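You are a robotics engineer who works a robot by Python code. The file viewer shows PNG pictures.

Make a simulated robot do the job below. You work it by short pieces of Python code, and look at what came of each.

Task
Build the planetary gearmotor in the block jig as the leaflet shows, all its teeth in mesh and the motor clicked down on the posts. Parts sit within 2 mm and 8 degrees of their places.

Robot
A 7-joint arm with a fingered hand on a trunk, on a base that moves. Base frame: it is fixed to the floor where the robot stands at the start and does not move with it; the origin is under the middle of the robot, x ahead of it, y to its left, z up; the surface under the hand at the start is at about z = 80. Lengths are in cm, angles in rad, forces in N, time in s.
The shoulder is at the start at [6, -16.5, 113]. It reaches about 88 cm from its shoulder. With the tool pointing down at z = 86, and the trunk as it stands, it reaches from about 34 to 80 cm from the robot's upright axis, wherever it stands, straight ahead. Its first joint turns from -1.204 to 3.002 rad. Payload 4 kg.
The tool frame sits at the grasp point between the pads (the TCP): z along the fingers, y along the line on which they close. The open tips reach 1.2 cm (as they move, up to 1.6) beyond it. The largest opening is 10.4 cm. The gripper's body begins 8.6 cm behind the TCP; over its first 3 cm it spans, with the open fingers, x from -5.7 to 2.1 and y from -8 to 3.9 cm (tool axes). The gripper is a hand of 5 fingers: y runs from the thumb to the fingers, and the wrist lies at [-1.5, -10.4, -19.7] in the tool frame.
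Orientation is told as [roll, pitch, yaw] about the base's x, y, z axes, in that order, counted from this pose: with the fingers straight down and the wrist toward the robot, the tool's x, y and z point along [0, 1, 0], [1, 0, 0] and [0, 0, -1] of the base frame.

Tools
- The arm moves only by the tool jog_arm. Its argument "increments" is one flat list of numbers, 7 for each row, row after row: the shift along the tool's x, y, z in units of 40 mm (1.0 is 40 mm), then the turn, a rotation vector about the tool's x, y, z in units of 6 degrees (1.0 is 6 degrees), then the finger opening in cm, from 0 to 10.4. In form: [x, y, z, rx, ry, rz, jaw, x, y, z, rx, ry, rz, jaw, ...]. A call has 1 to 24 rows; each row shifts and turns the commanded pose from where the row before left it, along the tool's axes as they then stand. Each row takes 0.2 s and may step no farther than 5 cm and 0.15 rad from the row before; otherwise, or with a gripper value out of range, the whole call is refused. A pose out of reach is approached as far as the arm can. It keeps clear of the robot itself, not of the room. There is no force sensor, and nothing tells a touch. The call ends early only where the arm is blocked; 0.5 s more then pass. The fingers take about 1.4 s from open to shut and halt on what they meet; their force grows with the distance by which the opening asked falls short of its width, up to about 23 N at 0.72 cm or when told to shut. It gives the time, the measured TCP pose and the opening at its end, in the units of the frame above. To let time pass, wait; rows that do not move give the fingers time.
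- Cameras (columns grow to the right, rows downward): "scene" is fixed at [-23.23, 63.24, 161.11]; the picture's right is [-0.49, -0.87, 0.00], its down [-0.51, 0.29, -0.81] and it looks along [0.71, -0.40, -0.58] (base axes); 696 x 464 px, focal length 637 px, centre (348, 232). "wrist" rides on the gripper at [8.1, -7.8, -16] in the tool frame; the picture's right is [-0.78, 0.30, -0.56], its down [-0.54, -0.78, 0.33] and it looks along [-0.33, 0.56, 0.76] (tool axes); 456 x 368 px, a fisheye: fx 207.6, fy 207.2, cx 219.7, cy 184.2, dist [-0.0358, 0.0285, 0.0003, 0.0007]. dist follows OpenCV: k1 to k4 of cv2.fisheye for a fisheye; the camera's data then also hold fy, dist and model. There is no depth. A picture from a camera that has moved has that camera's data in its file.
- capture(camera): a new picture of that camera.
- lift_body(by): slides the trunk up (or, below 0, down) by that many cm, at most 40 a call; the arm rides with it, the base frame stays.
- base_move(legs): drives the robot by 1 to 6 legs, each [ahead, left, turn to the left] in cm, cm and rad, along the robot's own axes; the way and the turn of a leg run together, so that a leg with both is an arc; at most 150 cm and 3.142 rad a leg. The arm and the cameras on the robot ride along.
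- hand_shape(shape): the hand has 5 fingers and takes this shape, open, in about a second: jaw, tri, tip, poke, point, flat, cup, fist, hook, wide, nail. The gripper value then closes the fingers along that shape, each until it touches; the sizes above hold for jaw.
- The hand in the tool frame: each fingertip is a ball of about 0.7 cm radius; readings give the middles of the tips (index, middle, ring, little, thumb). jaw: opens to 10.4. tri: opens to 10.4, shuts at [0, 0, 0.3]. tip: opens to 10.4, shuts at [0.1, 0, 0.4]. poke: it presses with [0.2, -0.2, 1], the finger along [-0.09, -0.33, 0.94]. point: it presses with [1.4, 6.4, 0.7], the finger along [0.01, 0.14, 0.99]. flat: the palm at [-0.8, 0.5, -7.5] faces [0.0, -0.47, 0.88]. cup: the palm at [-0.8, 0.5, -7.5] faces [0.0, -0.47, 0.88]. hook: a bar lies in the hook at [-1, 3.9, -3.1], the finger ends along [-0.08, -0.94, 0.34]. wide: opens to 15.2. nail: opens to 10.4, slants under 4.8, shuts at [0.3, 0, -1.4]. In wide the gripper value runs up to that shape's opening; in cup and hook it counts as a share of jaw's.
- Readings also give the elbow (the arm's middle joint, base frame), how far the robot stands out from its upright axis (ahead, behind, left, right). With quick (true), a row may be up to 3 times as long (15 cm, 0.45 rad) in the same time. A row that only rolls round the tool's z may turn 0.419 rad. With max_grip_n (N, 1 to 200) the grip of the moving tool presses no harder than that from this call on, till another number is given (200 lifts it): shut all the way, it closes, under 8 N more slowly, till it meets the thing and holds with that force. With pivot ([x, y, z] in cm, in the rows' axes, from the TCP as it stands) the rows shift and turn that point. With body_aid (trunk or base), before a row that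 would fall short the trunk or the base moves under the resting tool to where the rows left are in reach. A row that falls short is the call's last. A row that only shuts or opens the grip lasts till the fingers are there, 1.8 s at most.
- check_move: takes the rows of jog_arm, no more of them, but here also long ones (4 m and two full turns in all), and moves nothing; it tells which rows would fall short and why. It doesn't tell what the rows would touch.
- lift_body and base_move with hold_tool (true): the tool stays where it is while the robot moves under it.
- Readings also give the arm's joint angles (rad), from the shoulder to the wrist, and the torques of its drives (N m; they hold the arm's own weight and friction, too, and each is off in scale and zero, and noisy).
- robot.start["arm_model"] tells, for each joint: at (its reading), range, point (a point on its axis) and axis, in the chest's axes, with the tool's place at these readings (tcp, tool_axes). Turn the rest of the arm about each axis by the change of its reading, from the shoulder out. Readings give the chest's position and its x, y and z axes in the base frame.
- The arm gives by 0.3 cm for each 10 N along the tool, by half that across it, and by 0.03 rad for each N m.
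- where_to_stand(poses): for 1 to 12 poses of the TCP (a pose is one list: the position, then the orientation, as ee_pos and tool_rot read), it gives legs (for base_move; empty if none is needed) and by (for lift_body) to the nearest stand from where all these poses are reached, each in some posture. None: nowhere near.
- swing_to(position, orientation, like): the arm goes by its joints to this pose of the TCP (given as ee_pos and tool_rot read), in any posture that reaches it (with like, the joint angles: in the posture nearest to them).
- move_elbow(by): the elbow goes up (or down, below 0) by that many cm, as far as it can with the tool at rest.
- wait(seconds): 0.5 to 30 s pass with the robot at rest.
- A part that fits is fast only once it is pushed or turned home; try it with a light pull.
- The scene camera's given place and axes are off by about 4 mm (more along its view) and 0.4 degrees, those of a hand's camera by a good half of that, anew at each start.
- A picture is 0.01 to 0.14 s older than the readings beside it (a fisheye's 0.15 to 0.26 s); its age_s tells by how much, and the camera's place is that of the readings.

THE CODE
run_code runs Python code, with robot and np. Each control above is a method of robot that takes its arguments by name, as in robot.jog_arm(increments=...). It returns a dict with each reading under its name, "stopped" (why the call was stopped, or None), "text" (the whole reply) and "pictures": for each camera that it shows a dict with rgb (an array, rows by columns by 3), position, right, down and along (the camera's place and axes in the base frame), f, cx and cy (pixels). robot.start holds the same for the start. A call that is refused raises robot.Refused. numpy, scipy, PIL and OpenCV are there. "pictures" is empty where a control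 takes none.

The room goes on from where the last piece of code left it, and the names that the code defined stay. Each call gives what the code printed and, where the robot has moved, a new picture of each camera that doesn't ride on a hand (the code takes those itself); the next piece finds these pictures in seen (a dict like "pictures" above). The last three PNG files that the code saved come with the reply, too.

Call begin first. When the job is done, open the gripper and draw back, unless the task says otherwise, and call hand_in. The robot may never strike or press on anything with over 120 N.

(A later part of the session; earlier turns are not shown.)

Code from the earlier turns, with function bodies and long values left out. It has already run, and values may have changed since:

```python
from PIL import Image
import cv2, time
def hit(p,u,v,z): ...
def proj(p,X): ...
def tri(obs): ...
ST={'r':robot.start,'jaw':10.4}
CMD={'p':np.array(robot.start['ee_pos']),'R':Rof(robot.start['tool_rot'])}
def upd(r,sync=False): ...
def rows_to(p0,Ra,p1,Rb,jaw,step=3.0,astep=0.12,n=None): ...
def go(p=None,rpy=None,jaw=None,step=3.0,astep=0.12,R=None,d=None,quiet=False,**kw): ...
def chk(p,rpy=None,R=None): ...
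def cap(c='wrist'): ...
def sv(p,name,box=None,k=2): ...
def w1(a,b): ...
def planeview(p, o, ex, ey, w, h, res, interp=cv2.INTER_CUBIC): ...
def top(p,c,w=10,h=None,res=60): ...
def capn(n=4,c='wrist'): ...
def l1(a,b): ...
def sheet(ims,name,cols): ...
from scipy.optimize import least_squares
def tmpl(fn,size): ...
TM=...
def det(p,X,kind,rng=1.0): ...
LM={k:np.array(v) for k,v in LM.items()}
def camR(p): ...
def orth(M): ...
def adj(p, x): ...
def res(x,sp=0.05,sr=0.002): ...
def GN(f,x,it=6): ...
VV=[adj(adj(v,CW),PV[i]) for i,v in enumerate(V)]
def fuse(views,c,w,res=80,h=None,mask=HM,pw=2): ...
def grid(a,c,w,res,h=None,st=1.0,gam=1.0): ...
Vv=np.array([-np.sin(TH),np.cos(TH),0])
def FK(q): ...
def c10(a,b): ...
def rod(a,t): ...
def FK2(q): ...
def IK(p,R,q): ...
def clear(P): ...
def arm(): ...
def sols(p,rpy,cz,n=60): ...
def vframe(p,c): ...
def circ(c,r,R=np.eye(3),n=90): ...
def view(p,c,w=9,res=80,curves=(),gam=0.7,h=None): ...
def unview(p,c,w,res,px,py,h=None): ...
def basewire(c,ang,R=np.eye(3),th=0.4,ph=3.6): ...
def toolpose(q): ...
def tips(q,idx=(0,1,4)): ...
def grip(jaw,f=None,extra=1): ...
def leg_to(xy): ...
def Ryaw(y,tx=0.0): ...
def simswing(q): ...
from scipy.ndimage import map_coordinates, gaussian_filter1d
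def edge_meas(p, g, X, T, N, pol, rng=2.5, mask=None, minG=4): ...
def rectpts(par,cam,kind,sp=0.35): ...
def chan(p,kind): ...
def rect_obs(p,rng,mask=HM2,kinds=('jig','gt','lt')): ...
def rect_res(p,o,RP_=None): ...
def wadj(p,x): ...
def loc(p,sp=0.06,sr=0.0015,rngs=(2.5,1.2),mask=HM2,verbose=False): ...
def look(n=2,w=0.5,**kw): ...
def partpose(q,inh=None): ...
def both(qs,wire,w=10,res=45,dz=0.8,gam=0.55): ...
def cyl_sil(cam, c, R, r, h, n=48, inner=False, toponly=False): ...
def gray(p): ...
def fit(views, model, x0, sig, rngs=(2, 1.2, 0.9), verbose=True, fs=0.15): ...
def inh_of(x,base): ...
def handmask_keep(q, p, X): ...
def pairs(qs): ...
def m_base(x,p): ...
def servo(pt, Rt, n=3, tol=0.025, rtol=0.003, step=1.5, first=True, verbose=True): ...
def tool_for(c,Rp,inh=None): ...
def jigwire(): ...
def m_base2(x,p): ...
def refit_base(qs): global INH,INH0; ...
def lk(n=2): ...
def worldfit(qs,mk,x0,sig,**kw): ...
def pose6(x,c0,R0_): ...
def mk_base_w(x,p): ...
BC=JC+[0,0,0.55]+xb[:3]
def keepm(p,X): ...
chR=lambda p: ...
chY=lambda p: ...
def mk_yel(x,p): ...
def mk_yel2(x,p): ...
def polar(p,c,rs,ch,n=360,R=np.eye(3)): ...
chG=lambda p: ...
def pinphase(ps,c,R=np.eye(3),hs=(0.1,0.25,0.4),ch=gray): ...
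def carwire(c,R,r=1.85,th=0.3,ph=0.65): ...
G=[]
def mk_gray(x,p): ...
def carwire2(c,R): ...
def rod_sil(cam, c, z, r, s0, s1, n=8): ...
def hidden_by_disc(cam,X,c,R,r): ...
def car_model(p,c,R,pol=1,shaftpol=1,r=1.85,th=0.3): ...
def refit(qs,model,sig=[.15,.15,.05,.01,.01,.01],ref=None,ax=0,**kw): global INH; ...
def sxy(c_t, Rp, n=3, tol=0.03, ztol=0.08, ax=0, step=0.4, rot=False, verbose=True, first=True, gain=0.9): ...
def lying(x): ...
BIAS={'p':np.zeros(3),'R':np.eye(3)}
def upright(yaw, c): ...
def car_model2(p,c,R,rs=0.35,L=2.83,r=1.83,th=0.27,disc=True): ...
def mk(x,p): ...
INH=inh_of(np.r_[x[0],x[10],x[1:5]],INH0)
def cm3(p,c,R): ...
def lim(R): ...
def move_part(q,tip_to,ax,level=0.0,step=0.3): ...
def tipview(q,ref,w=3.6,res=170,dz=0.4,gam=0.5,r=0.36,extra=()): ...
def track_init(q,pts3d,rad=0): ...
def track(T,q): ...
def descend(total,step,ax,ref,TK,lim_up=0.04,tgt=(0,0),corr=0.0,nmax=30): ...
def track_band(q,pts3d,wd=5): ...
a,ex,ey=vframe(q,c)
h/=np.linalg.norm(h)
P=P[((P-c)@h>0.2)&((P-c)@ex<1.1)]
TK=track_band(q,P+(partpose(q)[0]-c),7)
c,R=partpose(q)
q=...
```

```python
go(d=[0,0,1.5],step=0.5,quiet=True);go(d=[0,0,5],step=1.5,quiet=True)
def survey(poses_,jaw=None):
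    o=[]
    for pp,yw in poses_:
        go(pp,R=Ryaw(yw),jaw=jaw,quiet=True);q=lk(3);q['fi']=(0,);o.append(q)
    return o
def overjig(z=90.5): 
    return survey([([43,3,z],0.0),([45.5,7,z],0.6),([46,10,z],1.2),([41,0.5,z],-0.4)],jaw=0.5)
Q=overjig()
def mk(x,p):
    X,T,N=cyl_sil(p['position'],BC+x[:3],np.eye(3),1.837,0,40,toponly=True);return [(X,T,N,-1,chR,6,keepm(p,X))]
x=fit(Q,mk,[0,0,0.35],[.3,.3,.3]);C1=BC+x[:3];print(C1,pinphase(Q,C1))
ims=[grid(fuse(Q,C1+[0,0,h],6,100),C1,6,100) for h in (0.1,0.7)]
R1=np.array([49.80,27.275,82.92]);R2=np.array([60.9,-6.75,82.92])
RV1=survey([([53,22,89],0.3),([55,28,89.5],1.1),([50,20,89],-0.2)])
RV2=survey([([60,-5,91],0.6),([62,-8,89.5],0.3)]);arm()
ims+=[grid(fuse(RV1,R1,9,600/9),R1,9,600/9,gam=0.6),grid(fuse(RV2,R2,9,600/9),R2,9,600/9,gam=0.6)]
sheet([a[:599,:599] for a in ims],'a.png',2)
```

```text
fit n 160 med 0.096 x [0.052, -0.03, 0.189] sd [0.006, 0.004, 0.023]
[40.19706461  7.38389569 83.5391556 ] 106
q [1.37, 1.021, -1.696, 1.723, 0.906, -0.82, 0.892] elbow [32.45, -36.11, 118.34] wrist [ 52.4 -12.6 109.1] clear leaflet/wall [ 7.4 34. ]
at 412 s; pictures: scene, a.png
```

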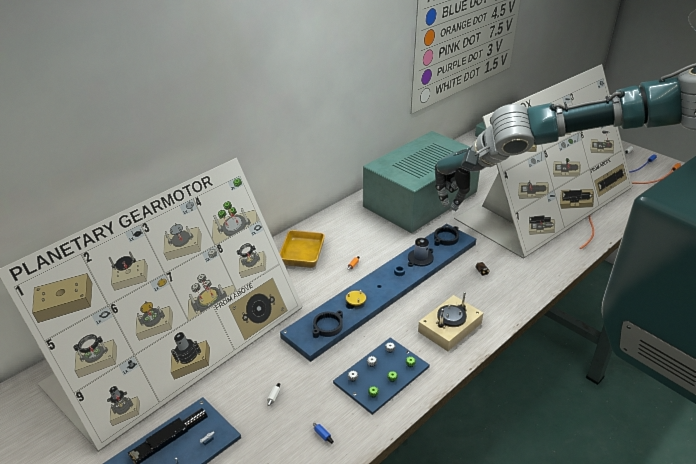

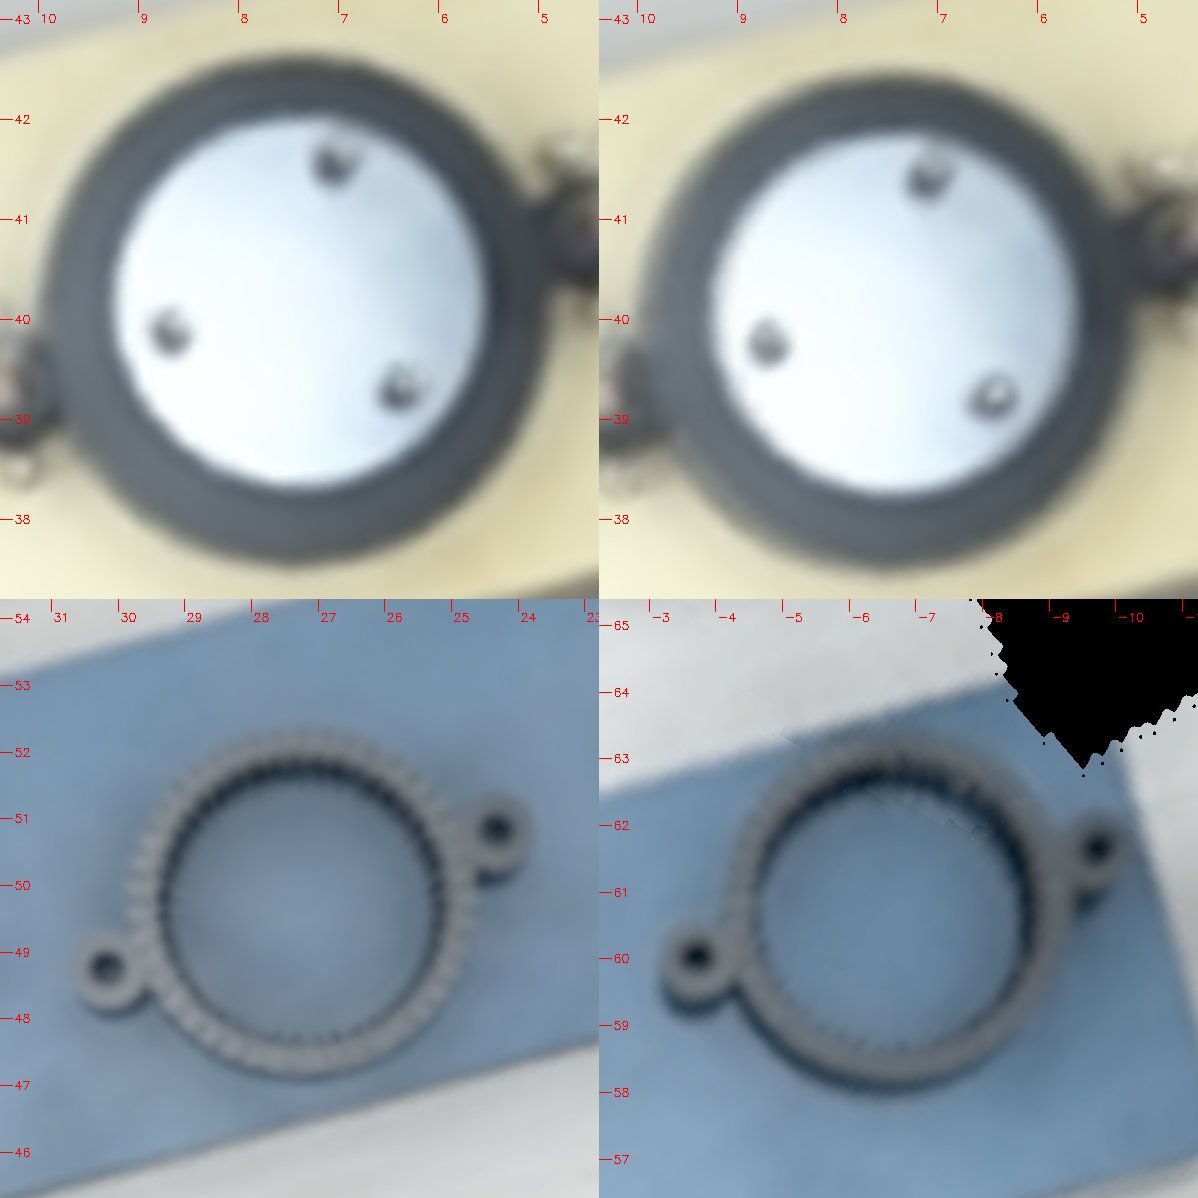

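```python
go([52,6,94],R=Ryaw(0.3),quiet=True)
TM['ear']=(tmpl(lambda r:r>0.22,0.9),lambda a:a.mean(-1))
def ears(ps,c,ang):
    o=[]
    for s_ in (1,-1):
        X=np.array(c)+s_*3.1*np.array([np.cos(ang),np.sin(ang),0]);ob=[]
        for p in ps:
            if not keepm(p,X[None])[0]: continue
            d=det(p,X,'ear',0.35)
            if d and d[1]>0.75: ob.append((p,*d[0],d[2]))
        Y=np.mean([b[3] for b in ob],0);o.append(Y);print(' ear',len(ob),Y.round(3),tri([b[:3] for b in ob])[0].round(3) if len(ob)>1 else '')
    d=o[0]-o[1];return (o[0]+o[1])/2,np.arctan2(d[1],d[0]),np.linalg.norm(d)
R1,a1,l=ears(RV1+G,R1,np.radians(109.6));print(R1,np.degrees(a1),l)
R2,a2,l=ears(RV2+[VV[14],VV[13]],[60.85,-6.7,82.92],np.radians(105.3));print(R2,np.degrees(a2),l)
for nm,c,a,ps in (('r1',R1,a1,RV1),('r2',R2,a2,RV2)):
  for rs in ([2.0,2.05,2.1],[2.15,2.2],[2.45,2.5,2.55]):
    F=np.array([np.fft.rfft(polar(p,c,rs,gray,720)[0])/360 for p in ps]);A_=np.abs(F.mean(0));k=A_[30:70].argmax()+30
    ph=np.degrees(-np.angle(F[:,k]*np.exp(1j*k*a))/k);print(nm,rs,k,A_[k].round(2),np.sort(A_[30:70])[-2].round(2),'bright max rel. to ear',ph.round(2))
c=R1;Image.fromarray(cv2.normalize(fuse(RV1,c,6,160).mean(-1),None,0,255,cv2.NORM_MINMAX).astype(np.uint8)).save('a.png')
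```

```text
ear 5 [48.764 30.187 82.92 ] [48.757 30.173 82.964]
 ear 5 [50.838 24.342 82.92 ] [50.805 24.331 83.047]
[49.80116328 27.26422278 82.92      ] 109.5313958395728 6.202249057109003
 ear 3 [60.042 -3.718 82.92 ] [60.088 -3.73  82.811]
 ear 2 [61.657 -9.739 82.92 ] [61.596 -9.7   83.052]
[60.84910097 -6.72815455 82.92      ] 105.0145492503885 6.233923746925665
r1 [2.0, 2.05, 2.1] 41 1.78 1.18 bright max rel. to ear [2.15 2.05 2.48]
r1 [2.15, 2.2] 41 1.69 1.63 bright max rel. to ear [2.08 1.65 2.35]
r1 [2.45, 2.5, 2.55] 41 2.87 2.86 bright max rel. to ear [2.46 2.12 2.69]
r2 [2.0, 2.05, 2.1] 44 0.51 0.41 bright max rel. to ear [-1.24 -1.65]
r2 [2.15, 2.2] 44 0.84 0.68 bright max rel. to ear [-1.15 -1.35]
r2 [2.45, 2.5, 2.55] 43 0.69 0.69 bright max rel. to ear [1.85 1.56]
at 413 s; pictures: scene, a.png
```

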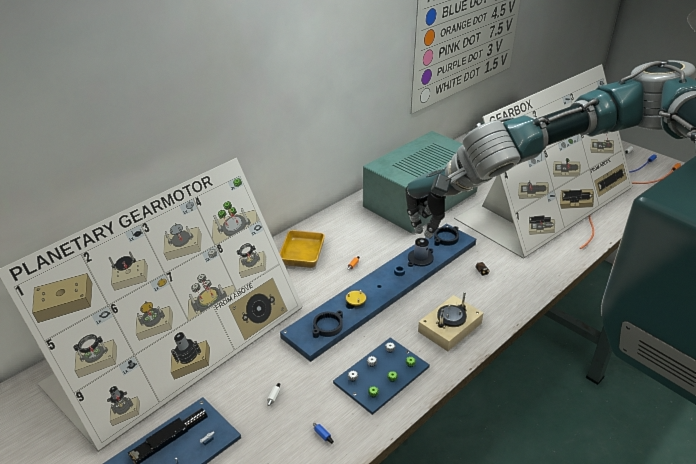

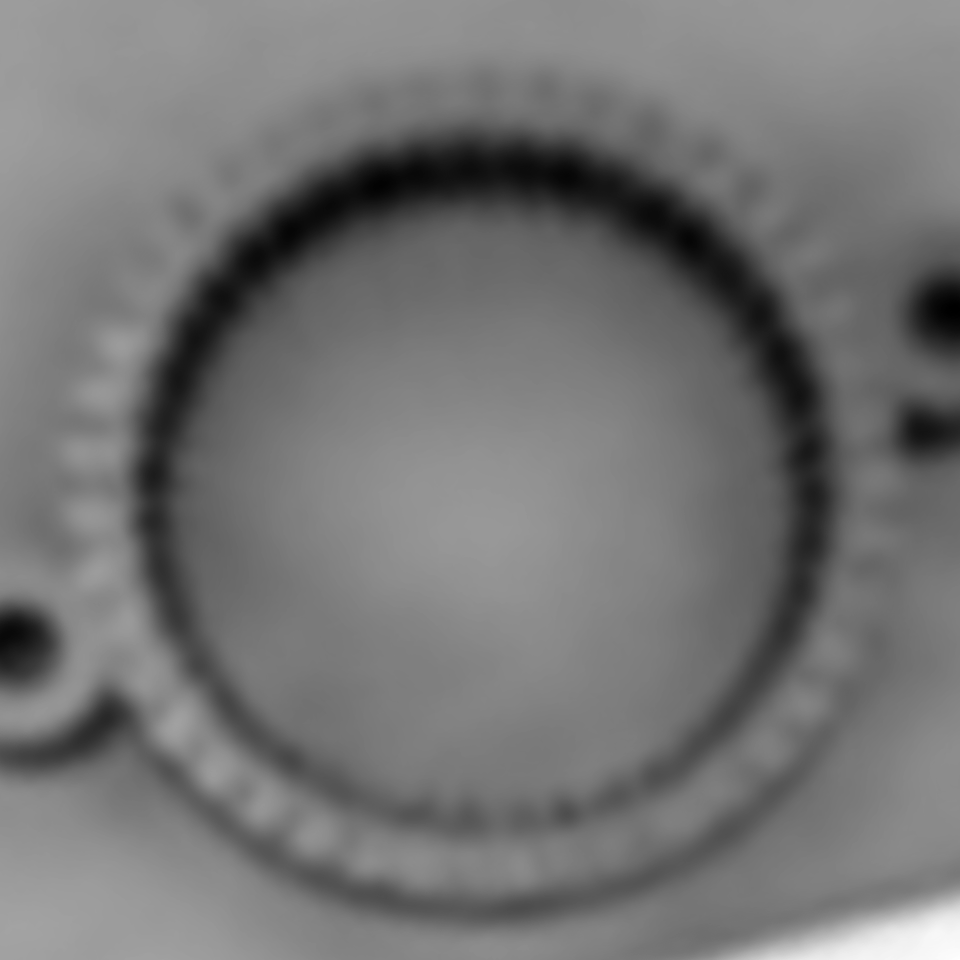

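```python
chB=lambda p:p['rgb'][...,2].astype(float)
def ringphase(ps,c,a,rs=(2.03,2.08,2.13),ch=chB,ks=range(38,47),half=50,verbose=True):
    out={k:[] for k in ks}
    for p in ps:
        v,X=polar(p,c,rs,ch,720);t=np.arange(720)*2*np.pi/720;d=p['position']-c;az=np.arctan2(d[1],d[0])
        w=np.clip(np.cos(np.clip(np.angle(np.exp(1j*(t-az)))/np.radians(half),-1,1)*np.pi/2),0,1)*keepm(p,X[0])
        v=v-gaussian_filter1d(v,14,mode='wrap')
        if w.sum()<20: continue
        for k in ks: out[k].append(-(w*v*np.exp(1j*k*(t-a))).sum()/w.sum()*2)
    if verbose:
        print({k:round(abs(np.mean(v)),2) for k,v in out.items()})
        v=np.array(out[42]);print(' tooth centre rel. ear',np.degrees(np.angle(v)/42).round(1),np.abs(v).round(1),'mean',np.degrees(np.angle(v.mean())/42).round(2))
    return out
o=ringphase(RV1+G+VV[:12],R1,a1);o=ringphase(RV2+[VV[14],VV[13]],R2,a2)
sheet([cv2.normalize(chB({'rgb':top(p,R1,5.6,res=110)}),None,0,255,cv2.NORM_MINMAX).astype(np.uint8)[...,None].repeat(3,2) for p in RV1],'a.png',3)
```

```text
{38: np.float64(0.13), 39: np.float64(0.14), 40: np.float64(0.42), 41: np.float64(1.02), 42: np.float64(1.69), 43: np.float64(1.96), 44: np.float64(1.57), 45: np.float64(0.79), 46: np.float64(0.15)}
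 tooth centre rel. ear [-0.5 -0.2  1.2 -0.2 -0.7  0.1  0.1  1.1 -0.6  0.2 -0.7  0.3  0.7  1.1
 -1.6  1.3 -0.9] [2.6 2.5 2.3 4.5 2.3 1.9 0.6 2.1 3.2 2.8 0.4 3.6 1.5 0.3 0.5 0.3 0.8] mean 0.01
{38: np.float64(0.36), 39: np.float64(0.45), 40: np.float64(0.6), 41: np.float64(0.79), 42: np.float64(0.96), 43: np.float64(1.06), 44: np.float64(1.07), 45: np.float64(0.97), 46: np.float64(0.77)}
 tooth centre rel. ear [ 1.   0.9 -3.4] [1.5 1.5 0.1] mean 0.93
at 413 s; pictures: a.png
```

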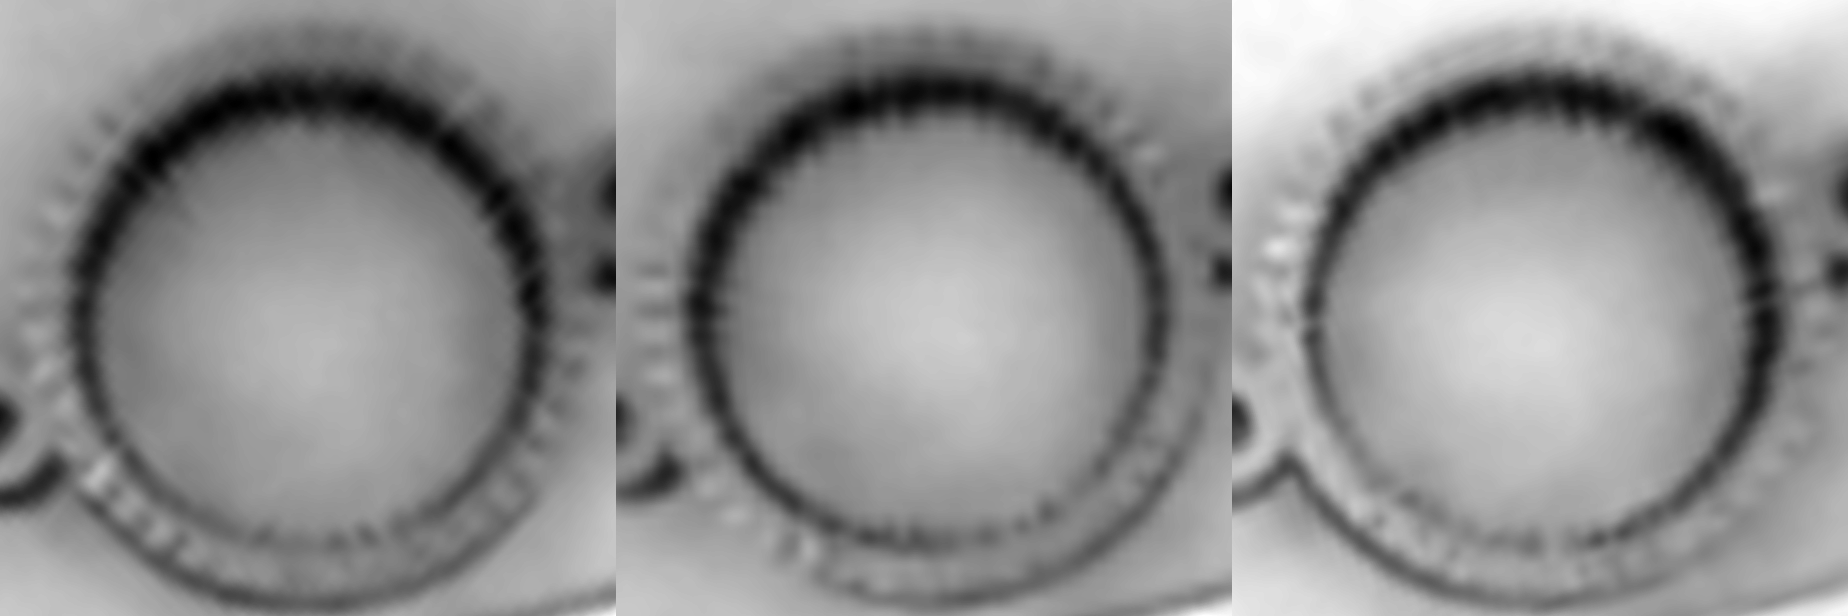

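```python
o=ringphase(RV1+G+VV[:12],R1,a1,ch=lambda p:p['rgb'][...,2].astype(float)-p['rgb'][...,0],ks=[42])
POSTS=[BC+s_*3.1*Vv for s_ in (1,-1)]
def fingerpts(half):
    a=[]
    for s_ in np.linspace(0,1,5):
        a.append((np.array([0,half+1.2*s_,0.35-1.6*s_]),0.62+0.15*s_));a.append((np.array([0,half+1.2+1.0*s_,-1.25-2.3*s_]),0.8))
        a.append((np.array([0,-half-0.9*s_,0.3-1.4*s_]),0.75+0.1*s_));a.append((np.array([0,-half-0.9-0.8*s_,-1.1-2.5*s_]),0.9+0.2*s_))
    return a
def gclear(c,yaw,others,ztop,posttop=86.7):
    R=Ryaw(yaw);t=np.array([c[0],c[1],ztop+0.3+0.07]);m=[9,9]
    for p,r in fingerpts(1.75):
        X=t+R@p
        for P in POSTS: m[0]=min(m[0],np.hypot(np.linalg.norm(X[:2]-P[:2]),max(0,X[2]-posttop))-r-0.25)
        for g in others: m[1]=min(m[1],np.hypot(max(0,np.linalg.norm(X[:2]-g[:2])-0.85),max(0,X[2]-ztop))-r)
    return m
def pins(c,ang): return [np.array(c)+1.35*np.array([np.cos(np.radians(ang+120*k)),np.sin(np.radians(ang+120*k)),0]) for k in range(3)]
C1=np.array([40.185,7.388,83.58]);PN=pins(C1,105.6)
for k,oth in ((1,[]),(2,[]),(1,[2]),(2,[1]),(0,[1,2])):
    print(k,oth,[(round(y,1),round(min(gclear(PN[k],y,[PN[j] for j in oth],84.4)),2)) for y in np.arange(-0.8,2.0,0.2)])
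```

```text
{42: np.float64(0.06)}
 tooth centre rel. ear [ 0.  -2.1  1.3 -2.2 -0.1 -2.8  0.   0.6 -0.7 -0.9 -1.9 -0.1  2.1 -1.8
  0.4 -3.1 -1.9] [0.1 0.1 0.2 0.3 0.1 0.1 0.1 0.1 0.1 0.2 0.1 0.2 0.1 0.1 0.  0.2 0.1] mean -1.02
1 [] [(np.float64(-0.8), np.float64(-0.82)), (np.float64(-0.6), np.float64(-0.3)), (np.float64(-0.4), np.float64(0.22)), (np.float64(-0.2), np.float64(0.69)), (np.float64(-0.0), np.float64(1.12)), (np.float64(0.2), np.float64(1.48)), (np.float64(0.4), np.float64(1.81)), (np.float64(0.6), np.float64(2.13)), (np.float64(0.8), np.float64(1.66)), (np.float64(1.0), np.float64(1.04)), (np.float64(1.2), np.float64(0.42)), (np.float64(1.4), np.float64(-0.15)), (np.float64(1.6), np.float64(-0.32)), (np.float64(1.8), np.float64(0.11))]
2 [] [(np.float64(-0.8), np.float64(-0.01)), (np.float64(-0.6), np.float64(0.47)), (np.float64(-0.4), np.float64(1.05)), (np.float64(-0.2), np.float64(1.65)), (np.float64(-0.0), np.float64(1.9)), (np.float64(0.2), np.float64(1.57)), (np.float64(0.4), np.float64(1.23)), (np.float64(0.6), np.float64(0.84)), (np.float64(0.8), np.float64(0.35)), (np.float64(1.0), np.float64(-0.16)), (np.float64(1.2), np.float64(-0.7)), (np.float64(1.4), np.float64(-1.07)), (np.float64(1.6), np.float64(-0.55)), (np.float64(1.8), np.float64(-0.02))]
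1 [2] [(np.float64(-0.8), np.float64(-0.82)), (np.float64(-0.6), np.float64(-0.3)), (np.float64(-0.4), np.float64(-0.01)), (np.float64(-0.2), np.float64(-0.35)), (np.float64(-0.0), np.float64(-0.6)), (np.float64(0.2), np.float64(-0.6)), (np.float64(0.4), np.float64(-0.6)), (np.float64(0.6), np.float64(-0.58)), (np.float64(0.8), np.float64(-0.26)), (np.float64(1.0), np.float64(0.09)), (np.float64(1.2), np.float64(0.42)), (np.float64(1.4), np.float64(-0.15)), (np.float64(1.6), np.float64(-0.32)), (np.float64(1.8), np.float64(0.11))]
2 [1] [(np.float64(-0.8), np.float64(-0.01)), (np.float64(-0.6), np.float64(0.21)), (np.float64(-0.4), np.float64(-0.14)), (np.float64(-0.2), np.float64(-0.48)), (np.float64(-0.0), np.float64(-0.68)), (np.float64(0.2), np.float64(-0.68)), (np.float64(0.4), np.float64(-0.68)), (np.float64(0.6), np.float64(-0.67)), (np.float64(0.8), np.float64(-0.39)), (np.float64(1.0), np.float64(-0.16)), (np.float64(1.2), np.float64(-0.7)), (np.float64(1.4), np.float64(-1.07)), (np.float64(1.6), np.float64(-0.55)), (np.float64(1.8), np.float64(-0.02))]
0 [1, 2] [(np.float64(-0.8), np.float64(-0.6)), (np.float64(-0.6), np.float64(-0.6)), (np.float64(-0.4), np.float64(-0.51)), (np.float64(-0.2), np.float64(-0.18)), (np.float64(-0.0), np.float64(0.17)), (np.float64(0.2), np.float64(0.51)), (np.float64(0.4), np.float64(0.29)), (np.float64(0.6), np.float64(-0.06)), (np.float64(0.8), np.float64(-0.4)), (np.float64(1.0), np.float64(-0.68)), (np.float64(1.2), np.float64(-0.68)), (np.float64(1.4), np.float64(-0.68)), (np.float64(1.6), np.float64(-0.68)), (np.float64(1.8), np.float64(-0.77))]
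at 413 s; pictures: none, as the robot has not moved
```

```python
TM['gh']=(tmpl(lambda r:r>0.18,0.85),lambda a:a[...,1])
def gearphase(p,c,R=np.eye(3),q=None,ch=chG,rs=(0.72,0.78)):
    v,X=polar(p,c,rs,ch,360,R);t=np.arange(360)*2*np.pi/360;w=np.ones(360)
    if q is not None:
        y=toolpose(q)[1][:,1];w=(np.abs((X[0]-c)@y)/0.72<0.75).astype(float)
    d=p['position']-c;d[2]=0;d/=np.linalg.norm(d);w=w*np.clip(1.0-((X[0]-c)@d)/0.72*0.8,0,1);w=gaussian_filter1d(w,6,mode='wrap')
    v=v-gaussian_filter1d(v,14,mode='wrap');F=(w*v*np.exp(15j*t)).sum()/w.sum()*2
    return np.degrees(np.angle(F)/15),abs(F)
def wrap(a,m): return (a+m/2)%m-m/2
def gearwire(c,R):
    o=[circ(c,0.17,R,20)]
    for k in range(15):
        e=R@[np.cos(k*2*np.pi/15),np.sin(k*2*np.pi/15),0];o.append(np.array([c+0.8*e,c+0.95*e]))
    return o+[np.array([c-0.8*R[:,2]-0.1*R[:,0],c-0.8*R[:,2]+0.1*R[:,0]])]
def gear_update(q,verbose=True,stereo=False):
    global INH
    c,R=partpose(q);d=det(q,c,'gh',0.35);t,Rt=toolpose(q);c2=d[2]
    if stereo:
        ds=det(q['S'],c2,'gh',0.35)
        if ds: print('  stereo',(tri([(q,*d[0]),(q['S'],*ds[0])])[0]-c2).round(3),round(float(ds[1]),2),(ds[2]-c2).round(3))
    ph,amp=gearphase(q,c2,R,q)
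    INH={'p':Rt.T@(c2-t),'R':Rt.T@R@rod([0,0,1],np.radians(ph))}
    R=partpose(q)[1]
    if verbose: print('  gear',INH['p'].round(3),'ncc',round(float(d[1]),2),'dphase',round(ph,1),'amp',round(amp,1),'phase',round(np.degrees(np.arctan2(R[1,0],R[0,0]))%24,1))
    return c2
GPH={'w1':9.7,'w2':-1.6,'w3':11.3,'g1':9.3,'g2':-1.6,'g3':11.3}
def pick_gear(n,beta,yaw_place,near=0.3):
    global INH,BIAS
    c=LM[n];dl=np.degrees(yaw_place-near);dl=dl+wrap(beta-GPH[n]-dl,24);yp=yaw_place-np.radians(dl);Rg=Ryaw(yp,-0.02)
    go([c[0],c[1],max(CMD['p'][2],90)],R=Rg,jaw=2.8,quiet=True)
    BIAS={'p':np.zeros(3),'R':np.eye(3)};tp=c+[0,0,0.05]-Rg@[0.05,-0.04,0]
    go(tp+[0,0,4],quiet=True)
    q=servo(tp+[0,0,1.6],Rg,n=1,tol=0.07,rtol=0.02,verbose=False)
    q=servo(tp,Rg,n=4,tol=0.055,rtol=0.02,step=0.6)
    grip(2.1);grip(0,4,3)
    q0=lk();t,R=toolpose(q0);INH={'p':R.T@(c-t),'R':R.T@rod([0,0,1],np.radians(GPH[n]))};gear_update(q0)
    go(d=[0,0,1.2],step=0.4,quiet=True);go(d=[0,0,1.5],step=0.8,quiet=True);q1=lk();gear_update(q1,stereo=True);print(ST['r']['width'],ST['r']['fingertips'][::4])
    return q0,q1
TH1=105.6
def beta_for(th,ar=105.3): return th-24*(wrap(th-ar,360/42)/(360/42)+0.5)
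q0,q1=pick_gear('g3',beta_for(TH1+240),0.4,near=0.5)
sheet(both([q0,q1],gearwire,w=5,res=130,dz=-0.2,gam=0.8),'a.png',2)
```

```text
err [-0.053  0.031 -0.047] [ 0.0043 -0.0001 -0.0049]
w 2.15 [[0.08, 1.31, 0.31], [-0.83, -0.33, -5.22], [-2.5, -0.68, -5.98], [-3.62, -0.84, -6.64], [-0.03, -1.5, 0.21]] None
w 2.08 [[0.08, 1.31, 0.31], [-0.8, -0.44, -5.36], [-2.45, -0.54, -6.09], [-3.64, -0.71, -6.7], [-0.01, -1.56, 0.15]] None
  gear [ 0.138 -0.038  0.113] ncc 0.94 dphase 0.4 amp 1.5 phase 11.7
Traceback (most recent call last):
  File "code81", line 42, in <module>
    q0,q1=pick_gear('g3',beta_for(TH1+240),0.4,near=0.5)
          ~~~~~~~~~^^^^^^^^^^^^^^^^^^^^^^^^^^^^^^^^^^^^^
  File "code81", line 38, in pick_gear
    go(d=[0,0,1.2],step=0.4,quiet=True);go(d=[0,0,1.5],step=0.8,quiet=True);q1=lk();gear_update(q1,stereo=True);print(ST['r']['width'],ST['r']['fingertips'][::4])
                                                                                    ~~~~~~~~~~~^^^^^^^^^^^^^^^^
  File "code81", line 18, in gear_update
    c,R=partpose(q);d=det(q,c,'gh',0.35);t,Rt=toolpose(q);c2=d[2]
                                                             ~^^^
TypeError: 'NoneType' object is not subscriptable
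at 425 s; pictures: scene
```

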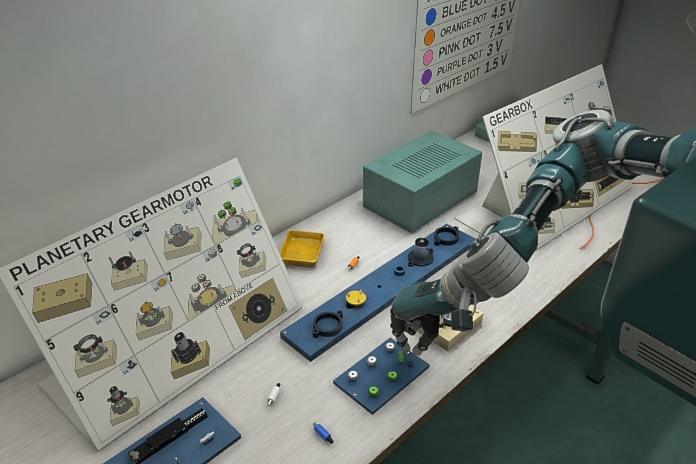

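```python
upd(robot.wait(seconds=1));q=lk();print(ST['r']['width'],ST['r']['fingertips'])
sheet([view(p,LM['g3']+[1,1,0.5],14,55,gam=0.8) for p in (q,q['S'])],'a.png',2)
```

```text
0.02 [[0.21, 0.42, 0.43], [-0.79, -0.28, -5.48], [-2.47, -0.61, -6.19], [-3.67, -0.62, -6.76], [-0.02, -0.64, 0.31]]
at 427 s; pictures: scene, a.png
```

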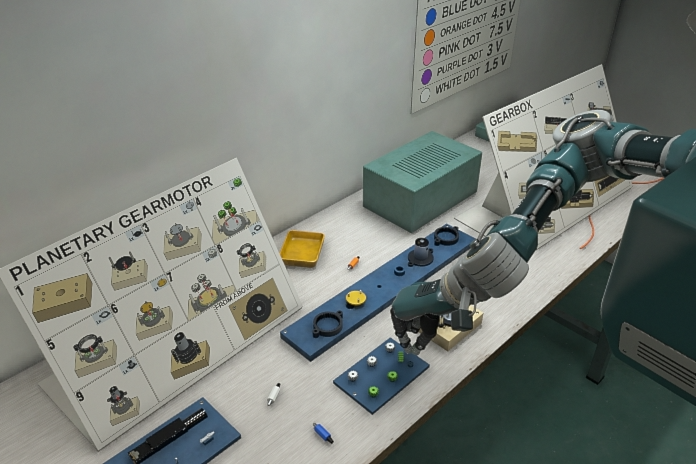

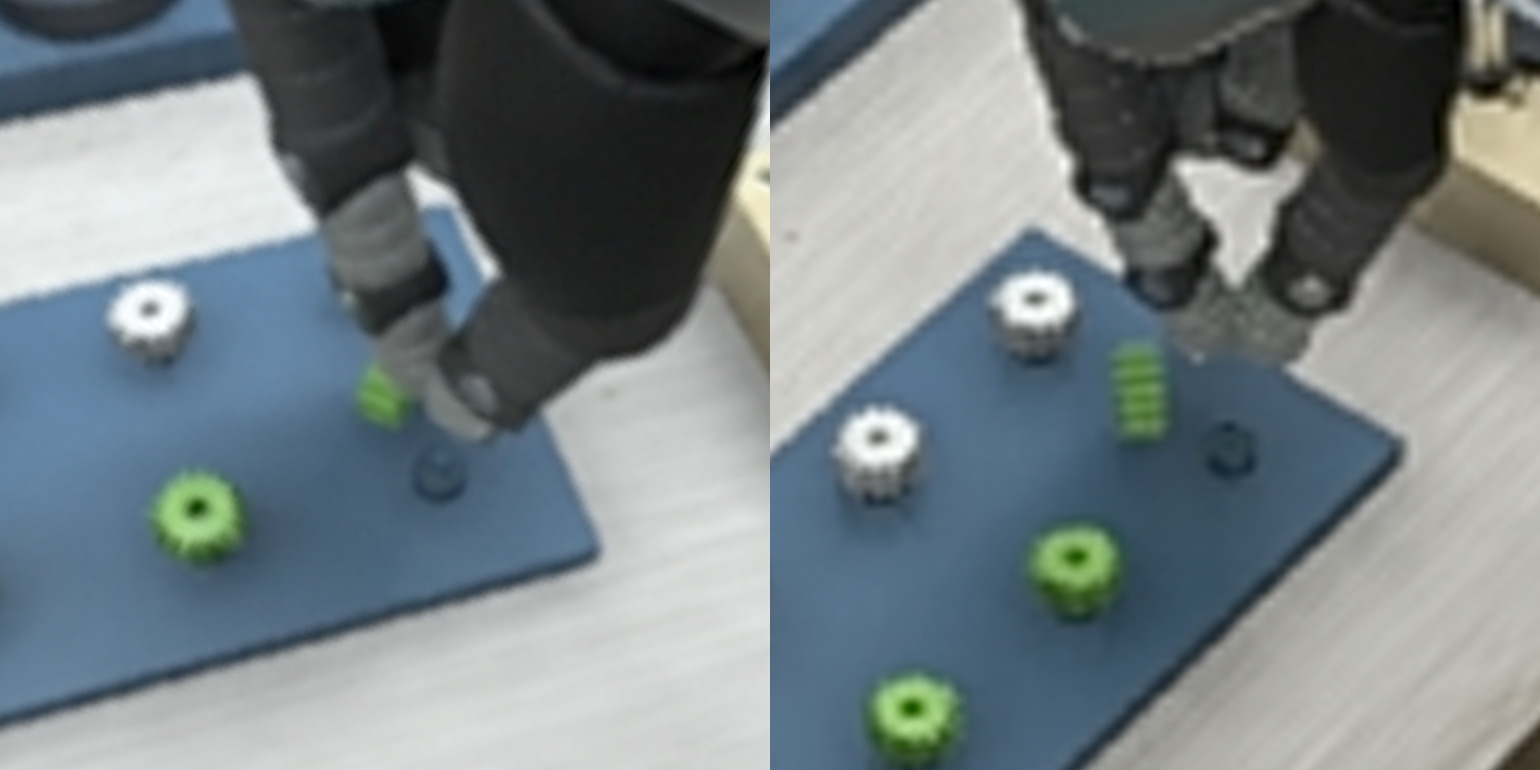

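```python
go(d=[0,0,6],quiet=True)
def chart(js):
    for j in js:
        ST['jaw']=j;r=upd(robot.jog_arm(increments=[0,0,0,0,0,0,j]*2,max_grip_n=10));r=upd(robot.wait(seconds=0.5));print(j,r['width'],r['fingertips'][0],r['fingertips'][4])
chart([4.0,3.4,2.8,2.2,1.6,1.0,0.4,1.0,1.6,2.2,2.8,3.4])
r=upd(robot.hand_shape(shape='nail'));print('nail');chart([4.0,2.8,1.6,0.8])
q=lk();t=toolpose(q)[0];ims=[view(p,t+[0,0,1],10,60,gam=0.7) for p in (q,q['S'])]
r=upd(robot.hand_shape(shape='tip'));chart([1.6]);q=lk();ims+=[view(p,t+[0,0,1],10,60,gam=0.7) for p in (q,q['S'])]
sheet(ims,'a.png',2)
```

```text
4.0 3.89 [-0.04, 2.67, 0.33] [0.01, -2.84, 0.24]
3.4 3.41 [0.07, 2.48, 0.39] [-0.01, -2.56, 0.33]
2.8 3.0 [0.06, 2.14, 0.41] [-0.02, -2.18, 0.31]
2.2 1.98 [0.07, 1.93, 0.38] [-0.02, -1.92, 0.24]
1.6 1.72 [0.01, 1.4, 0.39] [0.0, -1.65, 0.3]
1.0 1.03 [0.15, 1.25, 0.38] [0.07, -1.26, 0.35]
0.4 0.6 [0.21, 0.87, 0.38] [-0.02, -0.97, 0.25]
1.0 1.14 [0.03, 1.25, 0.39] [-0.09, -1.28, 0.21]
1.6 1.89 [0.12, 1.55, 0.35] [0.03, -1.65, 0.22]
2.2 2.42 [-0.03, 1.84, 0.4] [-0.03, -1.88, 0.22]
2.8 2.68 [0.01, 2.06, 0.4] [-0.01, -2.13, 0.27]
3.4 3.3 [-0.02, 2.41, 0.37] [0.0, -2.54, 0.31]
nail
4.0 4.11 [0.08, 2.73, -1.47] [0.12, -2.84, -1.46]
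2.8 2.83 [0.16, 2.2, -1.48] [0.23, -2.1, -1.52]
1.6 1.55 [0.24, 1.52, -1.31] [0.22, -1.59, -1.54]
0.8 0.84 [0.23, 1.16, -1.3] [0.29, -1.12, -1.52]
1.6 1.7 [0.01, 1.49, 0.45] [0.08, -1.63, 0.28]
at 460 s; pictures: scene, a.png
```

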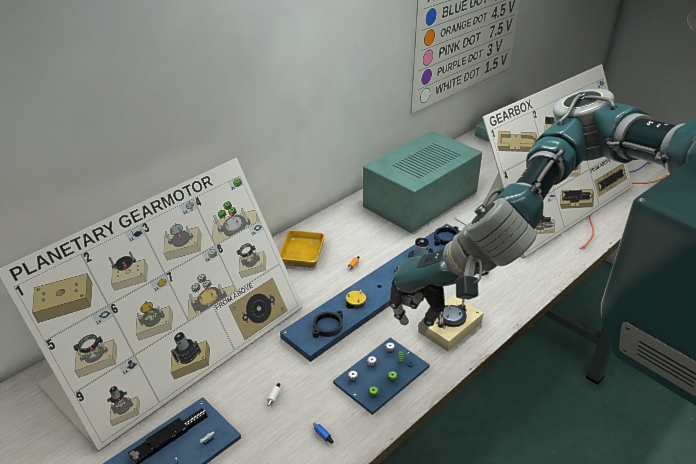

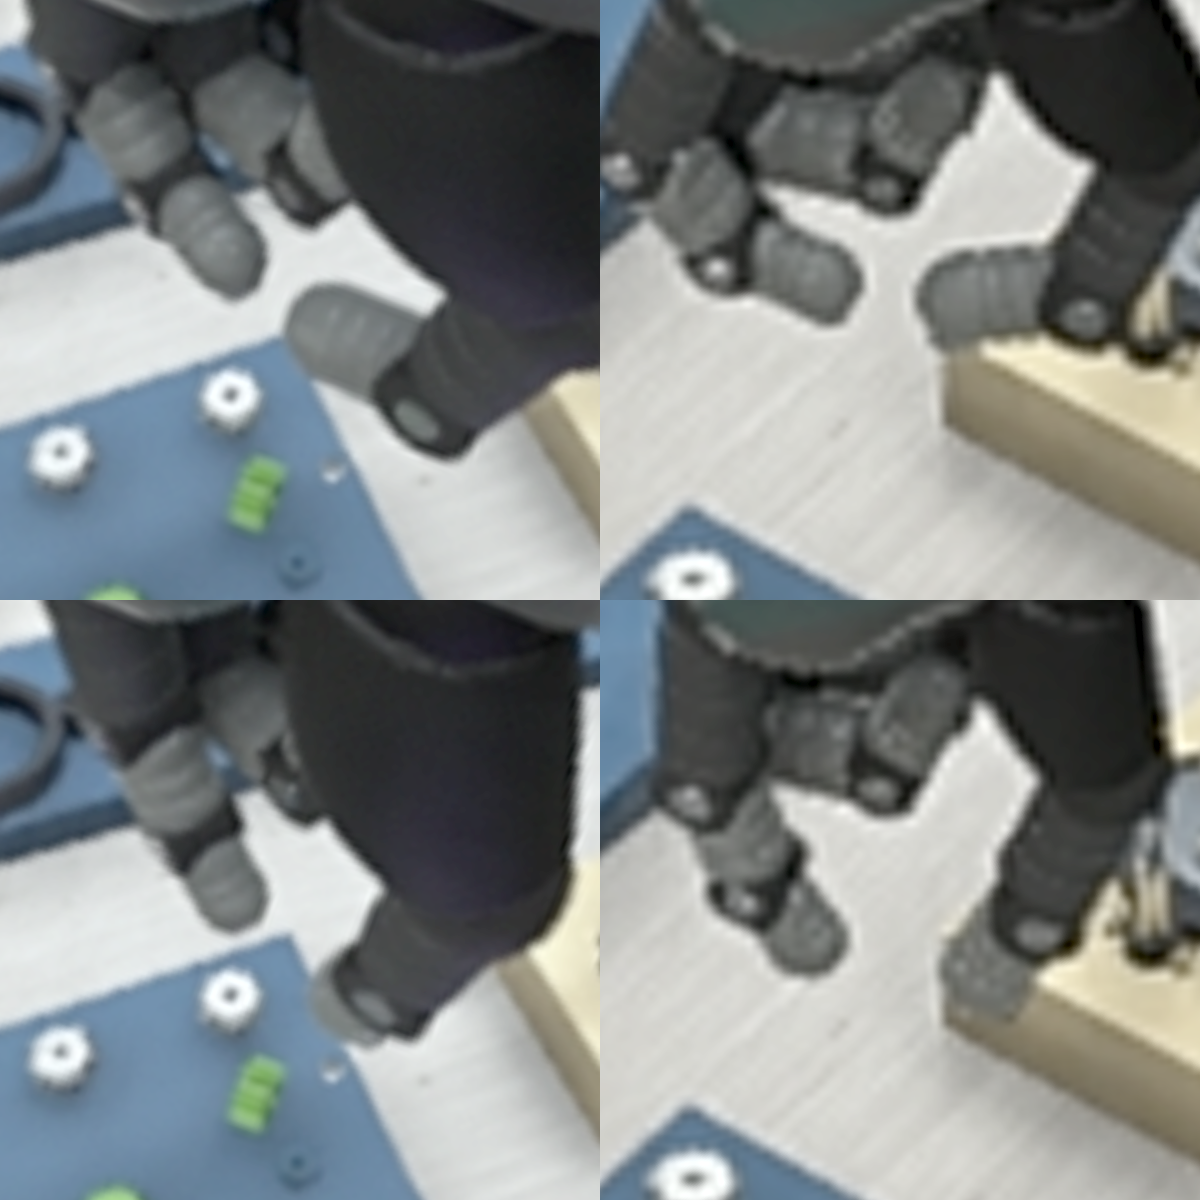

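```python
Q=survey([([41,14,88.5],0.0),([43,22,88.5],1.3),([40,12,89.5],-0.5)],jaw=1.6)
chGr=lambda p:p['rgb'][...,1].astype(float)-p['rgb'][...,2]
def gblob(p,X,r=1.6):
    a=view(p,X,2*r,30,gam=1).astype(float);m=(a[...,1]-a[...,2]>25);ys,xs=np.nonzero(m);return unview(p,X,2*r,30,xs.mean(),ys.mean())
X=hit(Q[0]['S'],401,356,81.65);GL=tri([gblob(p,X) for p in Q+[Q[0]['S']]]);print(GL);GL=GL[0]
def lying2(x):
    return lying(np.r_[x[:4],0])
def mk(x,p):
    c,R=lying2(x);c=c+R[:,2]*x[5]/2
    if (p['position']-c)@R[:,2]<0: c=c-R[:,2]*x[5];R=R@rod([1,0,0],np.pi)
    X,T,N=cyl_sil(p['position'],c,R,x[4],x[5],32);return [(X,T,N,-1,chGr,4,keepm(p,X))]
x=fit(Q+[Q[0]['S']],mk,np.r_[GL,1.1,0.8,0.8],[.2,.2,.1,.4,.05,.1],rngs=(3,2,1.5,1));XG=x
c,R=lying2(x);cv_=[circ(c+0.4*R[:,2],0.85,R),(circ(c-0.4*R[:,2],0.85,R),(0,255,255))]
sheet([view(p,c,4,110,cv_,gam=0.9) for p in Q+[Q[0]['S']]]+[view(p,c,4,110,gam=0.9) for p in Q+[Q[0]['S']]],'a.png',4)
```

```text
(array([37.36766228, 19.9519318 , 81.89800611]), [array([ 0., -0.]), array([-0.3,  0. ]), array([-0.1, -0.1]), array([-0. , -0.1])])
fit n 111 med 0.11 x [37.353, 19.951, 81.896, 1.063, 0.721, 0.719] sd [0.01, 0.007, 0.023, 0.009, 0.013, 0.01]
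at 470 s; pictures: scene, a.png
```

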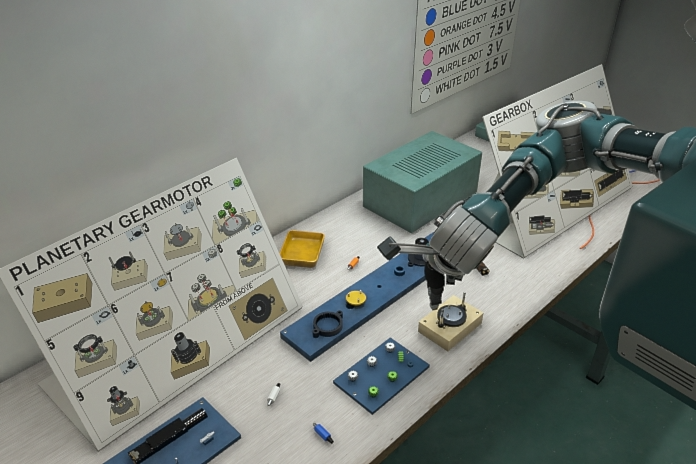

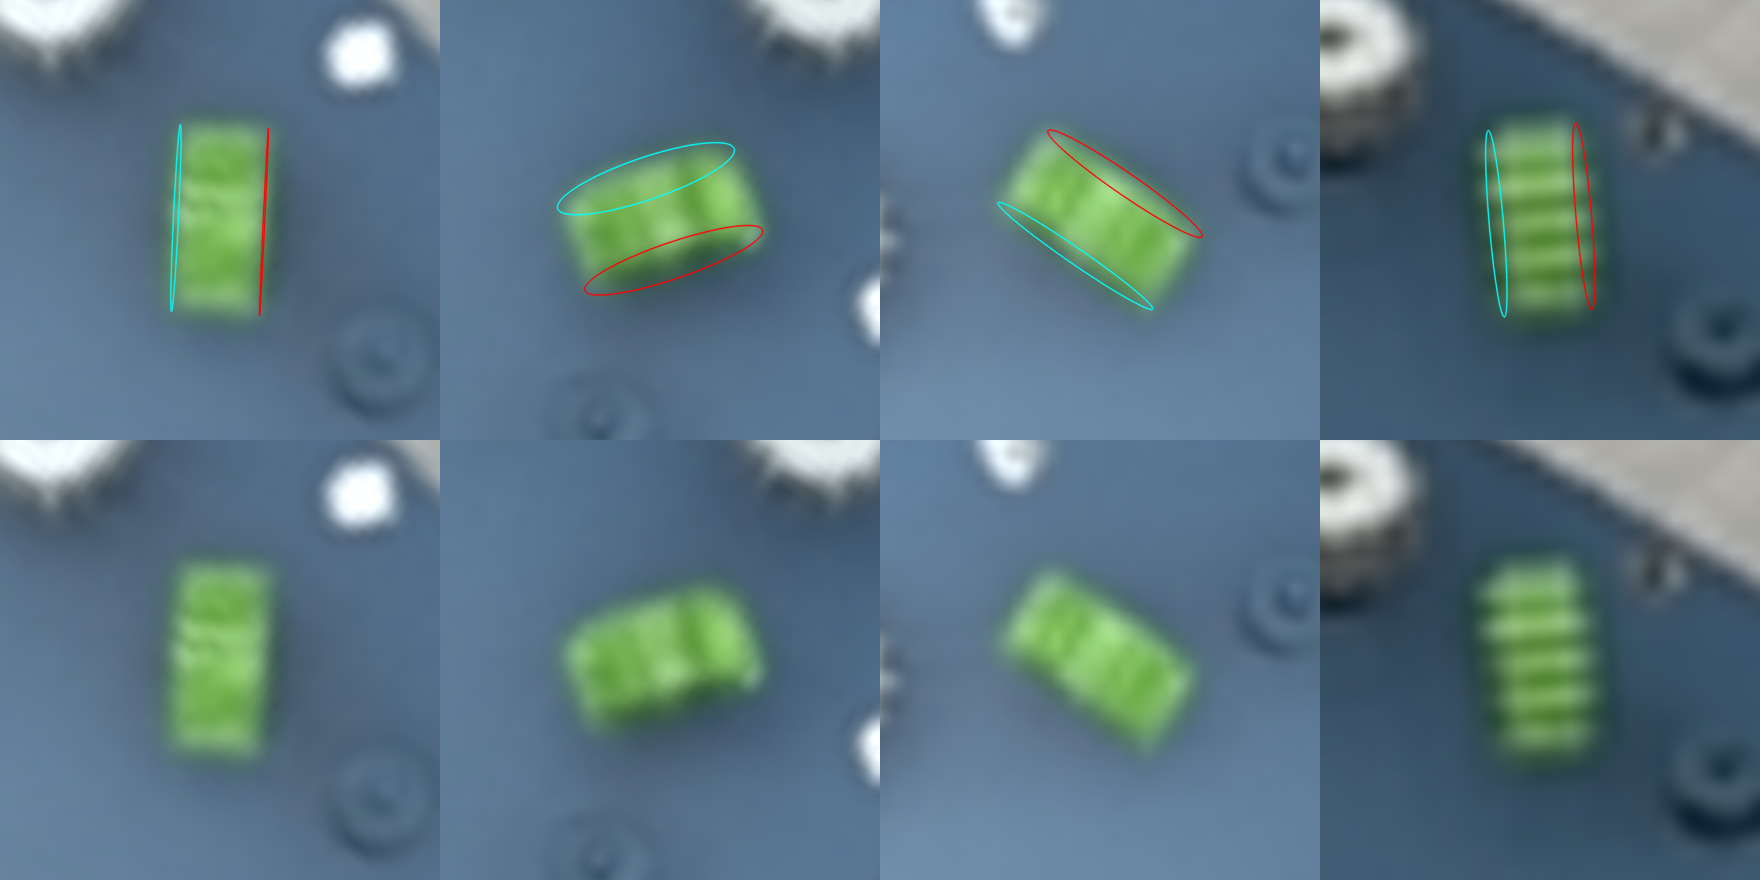

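```python
c=np.array([37.37,19.94,81.69]);Rg=Ryaw(1.063,-0.03);tp=c+[0,0,0.27]-Rg@[0.05,-0.06,0.32]
go([c[0],c[1],88],R=Rg,jaw=1.9,quiet=True,max_grip_n=10);BIAS={'p':np.zeros(3),'R':np.eye(3)}
q=servo(tp+[0,0,2.0],Rg,n=1,tol=0.07,rtol=0.02,verbose=False)
q=servo(tp,Rg,n=3,tol=0.06,rtol=0.02,step=0.6)
grip(0,3,4);q0=lk();t,R=toolpose(q0);INH={'p':R.T@(c-t),'R':R.T@lying2(XG)[1]}
go(d=[0,0,0.5],step=0.25,quiet=True);q1=lk();print(ST['r']['width'],ST['r']['fingertips'][::4])
sheet(both([q0,q1],lambda c,R:[circ(c+0.4*R[:,2],0.85,R)],w=6,res=90,dz=0,gam=0.8),'a.png',2)
```

```text
err [-0.043 -0.136 -0.06 ] [-0.0007  0.0004 -0.0014]
  err [ 0.02   0.068 -0.023] [ 0.0008 -0.0012 -0.0008]
  err [-0.003  0.084  0.003] [ 0.0007 -0.0007 -0.0004]
  err [-0.028 -0.055  0.033] [-0.     -0.0004 -0.0007]
w 0.27 [[0.26, 0.83, 0.44], [-0.83, -0.22, -5.1], [-2.48, -0.53, -6.02], [-3.59, -0.68, -6.58], [0.02, -1.12, 0.29]] None
0.24 [[0.26, 0.83, 0.44], [0.02, -1.12, 0.29]]
at 484 s; pictures: scene, a.png
```

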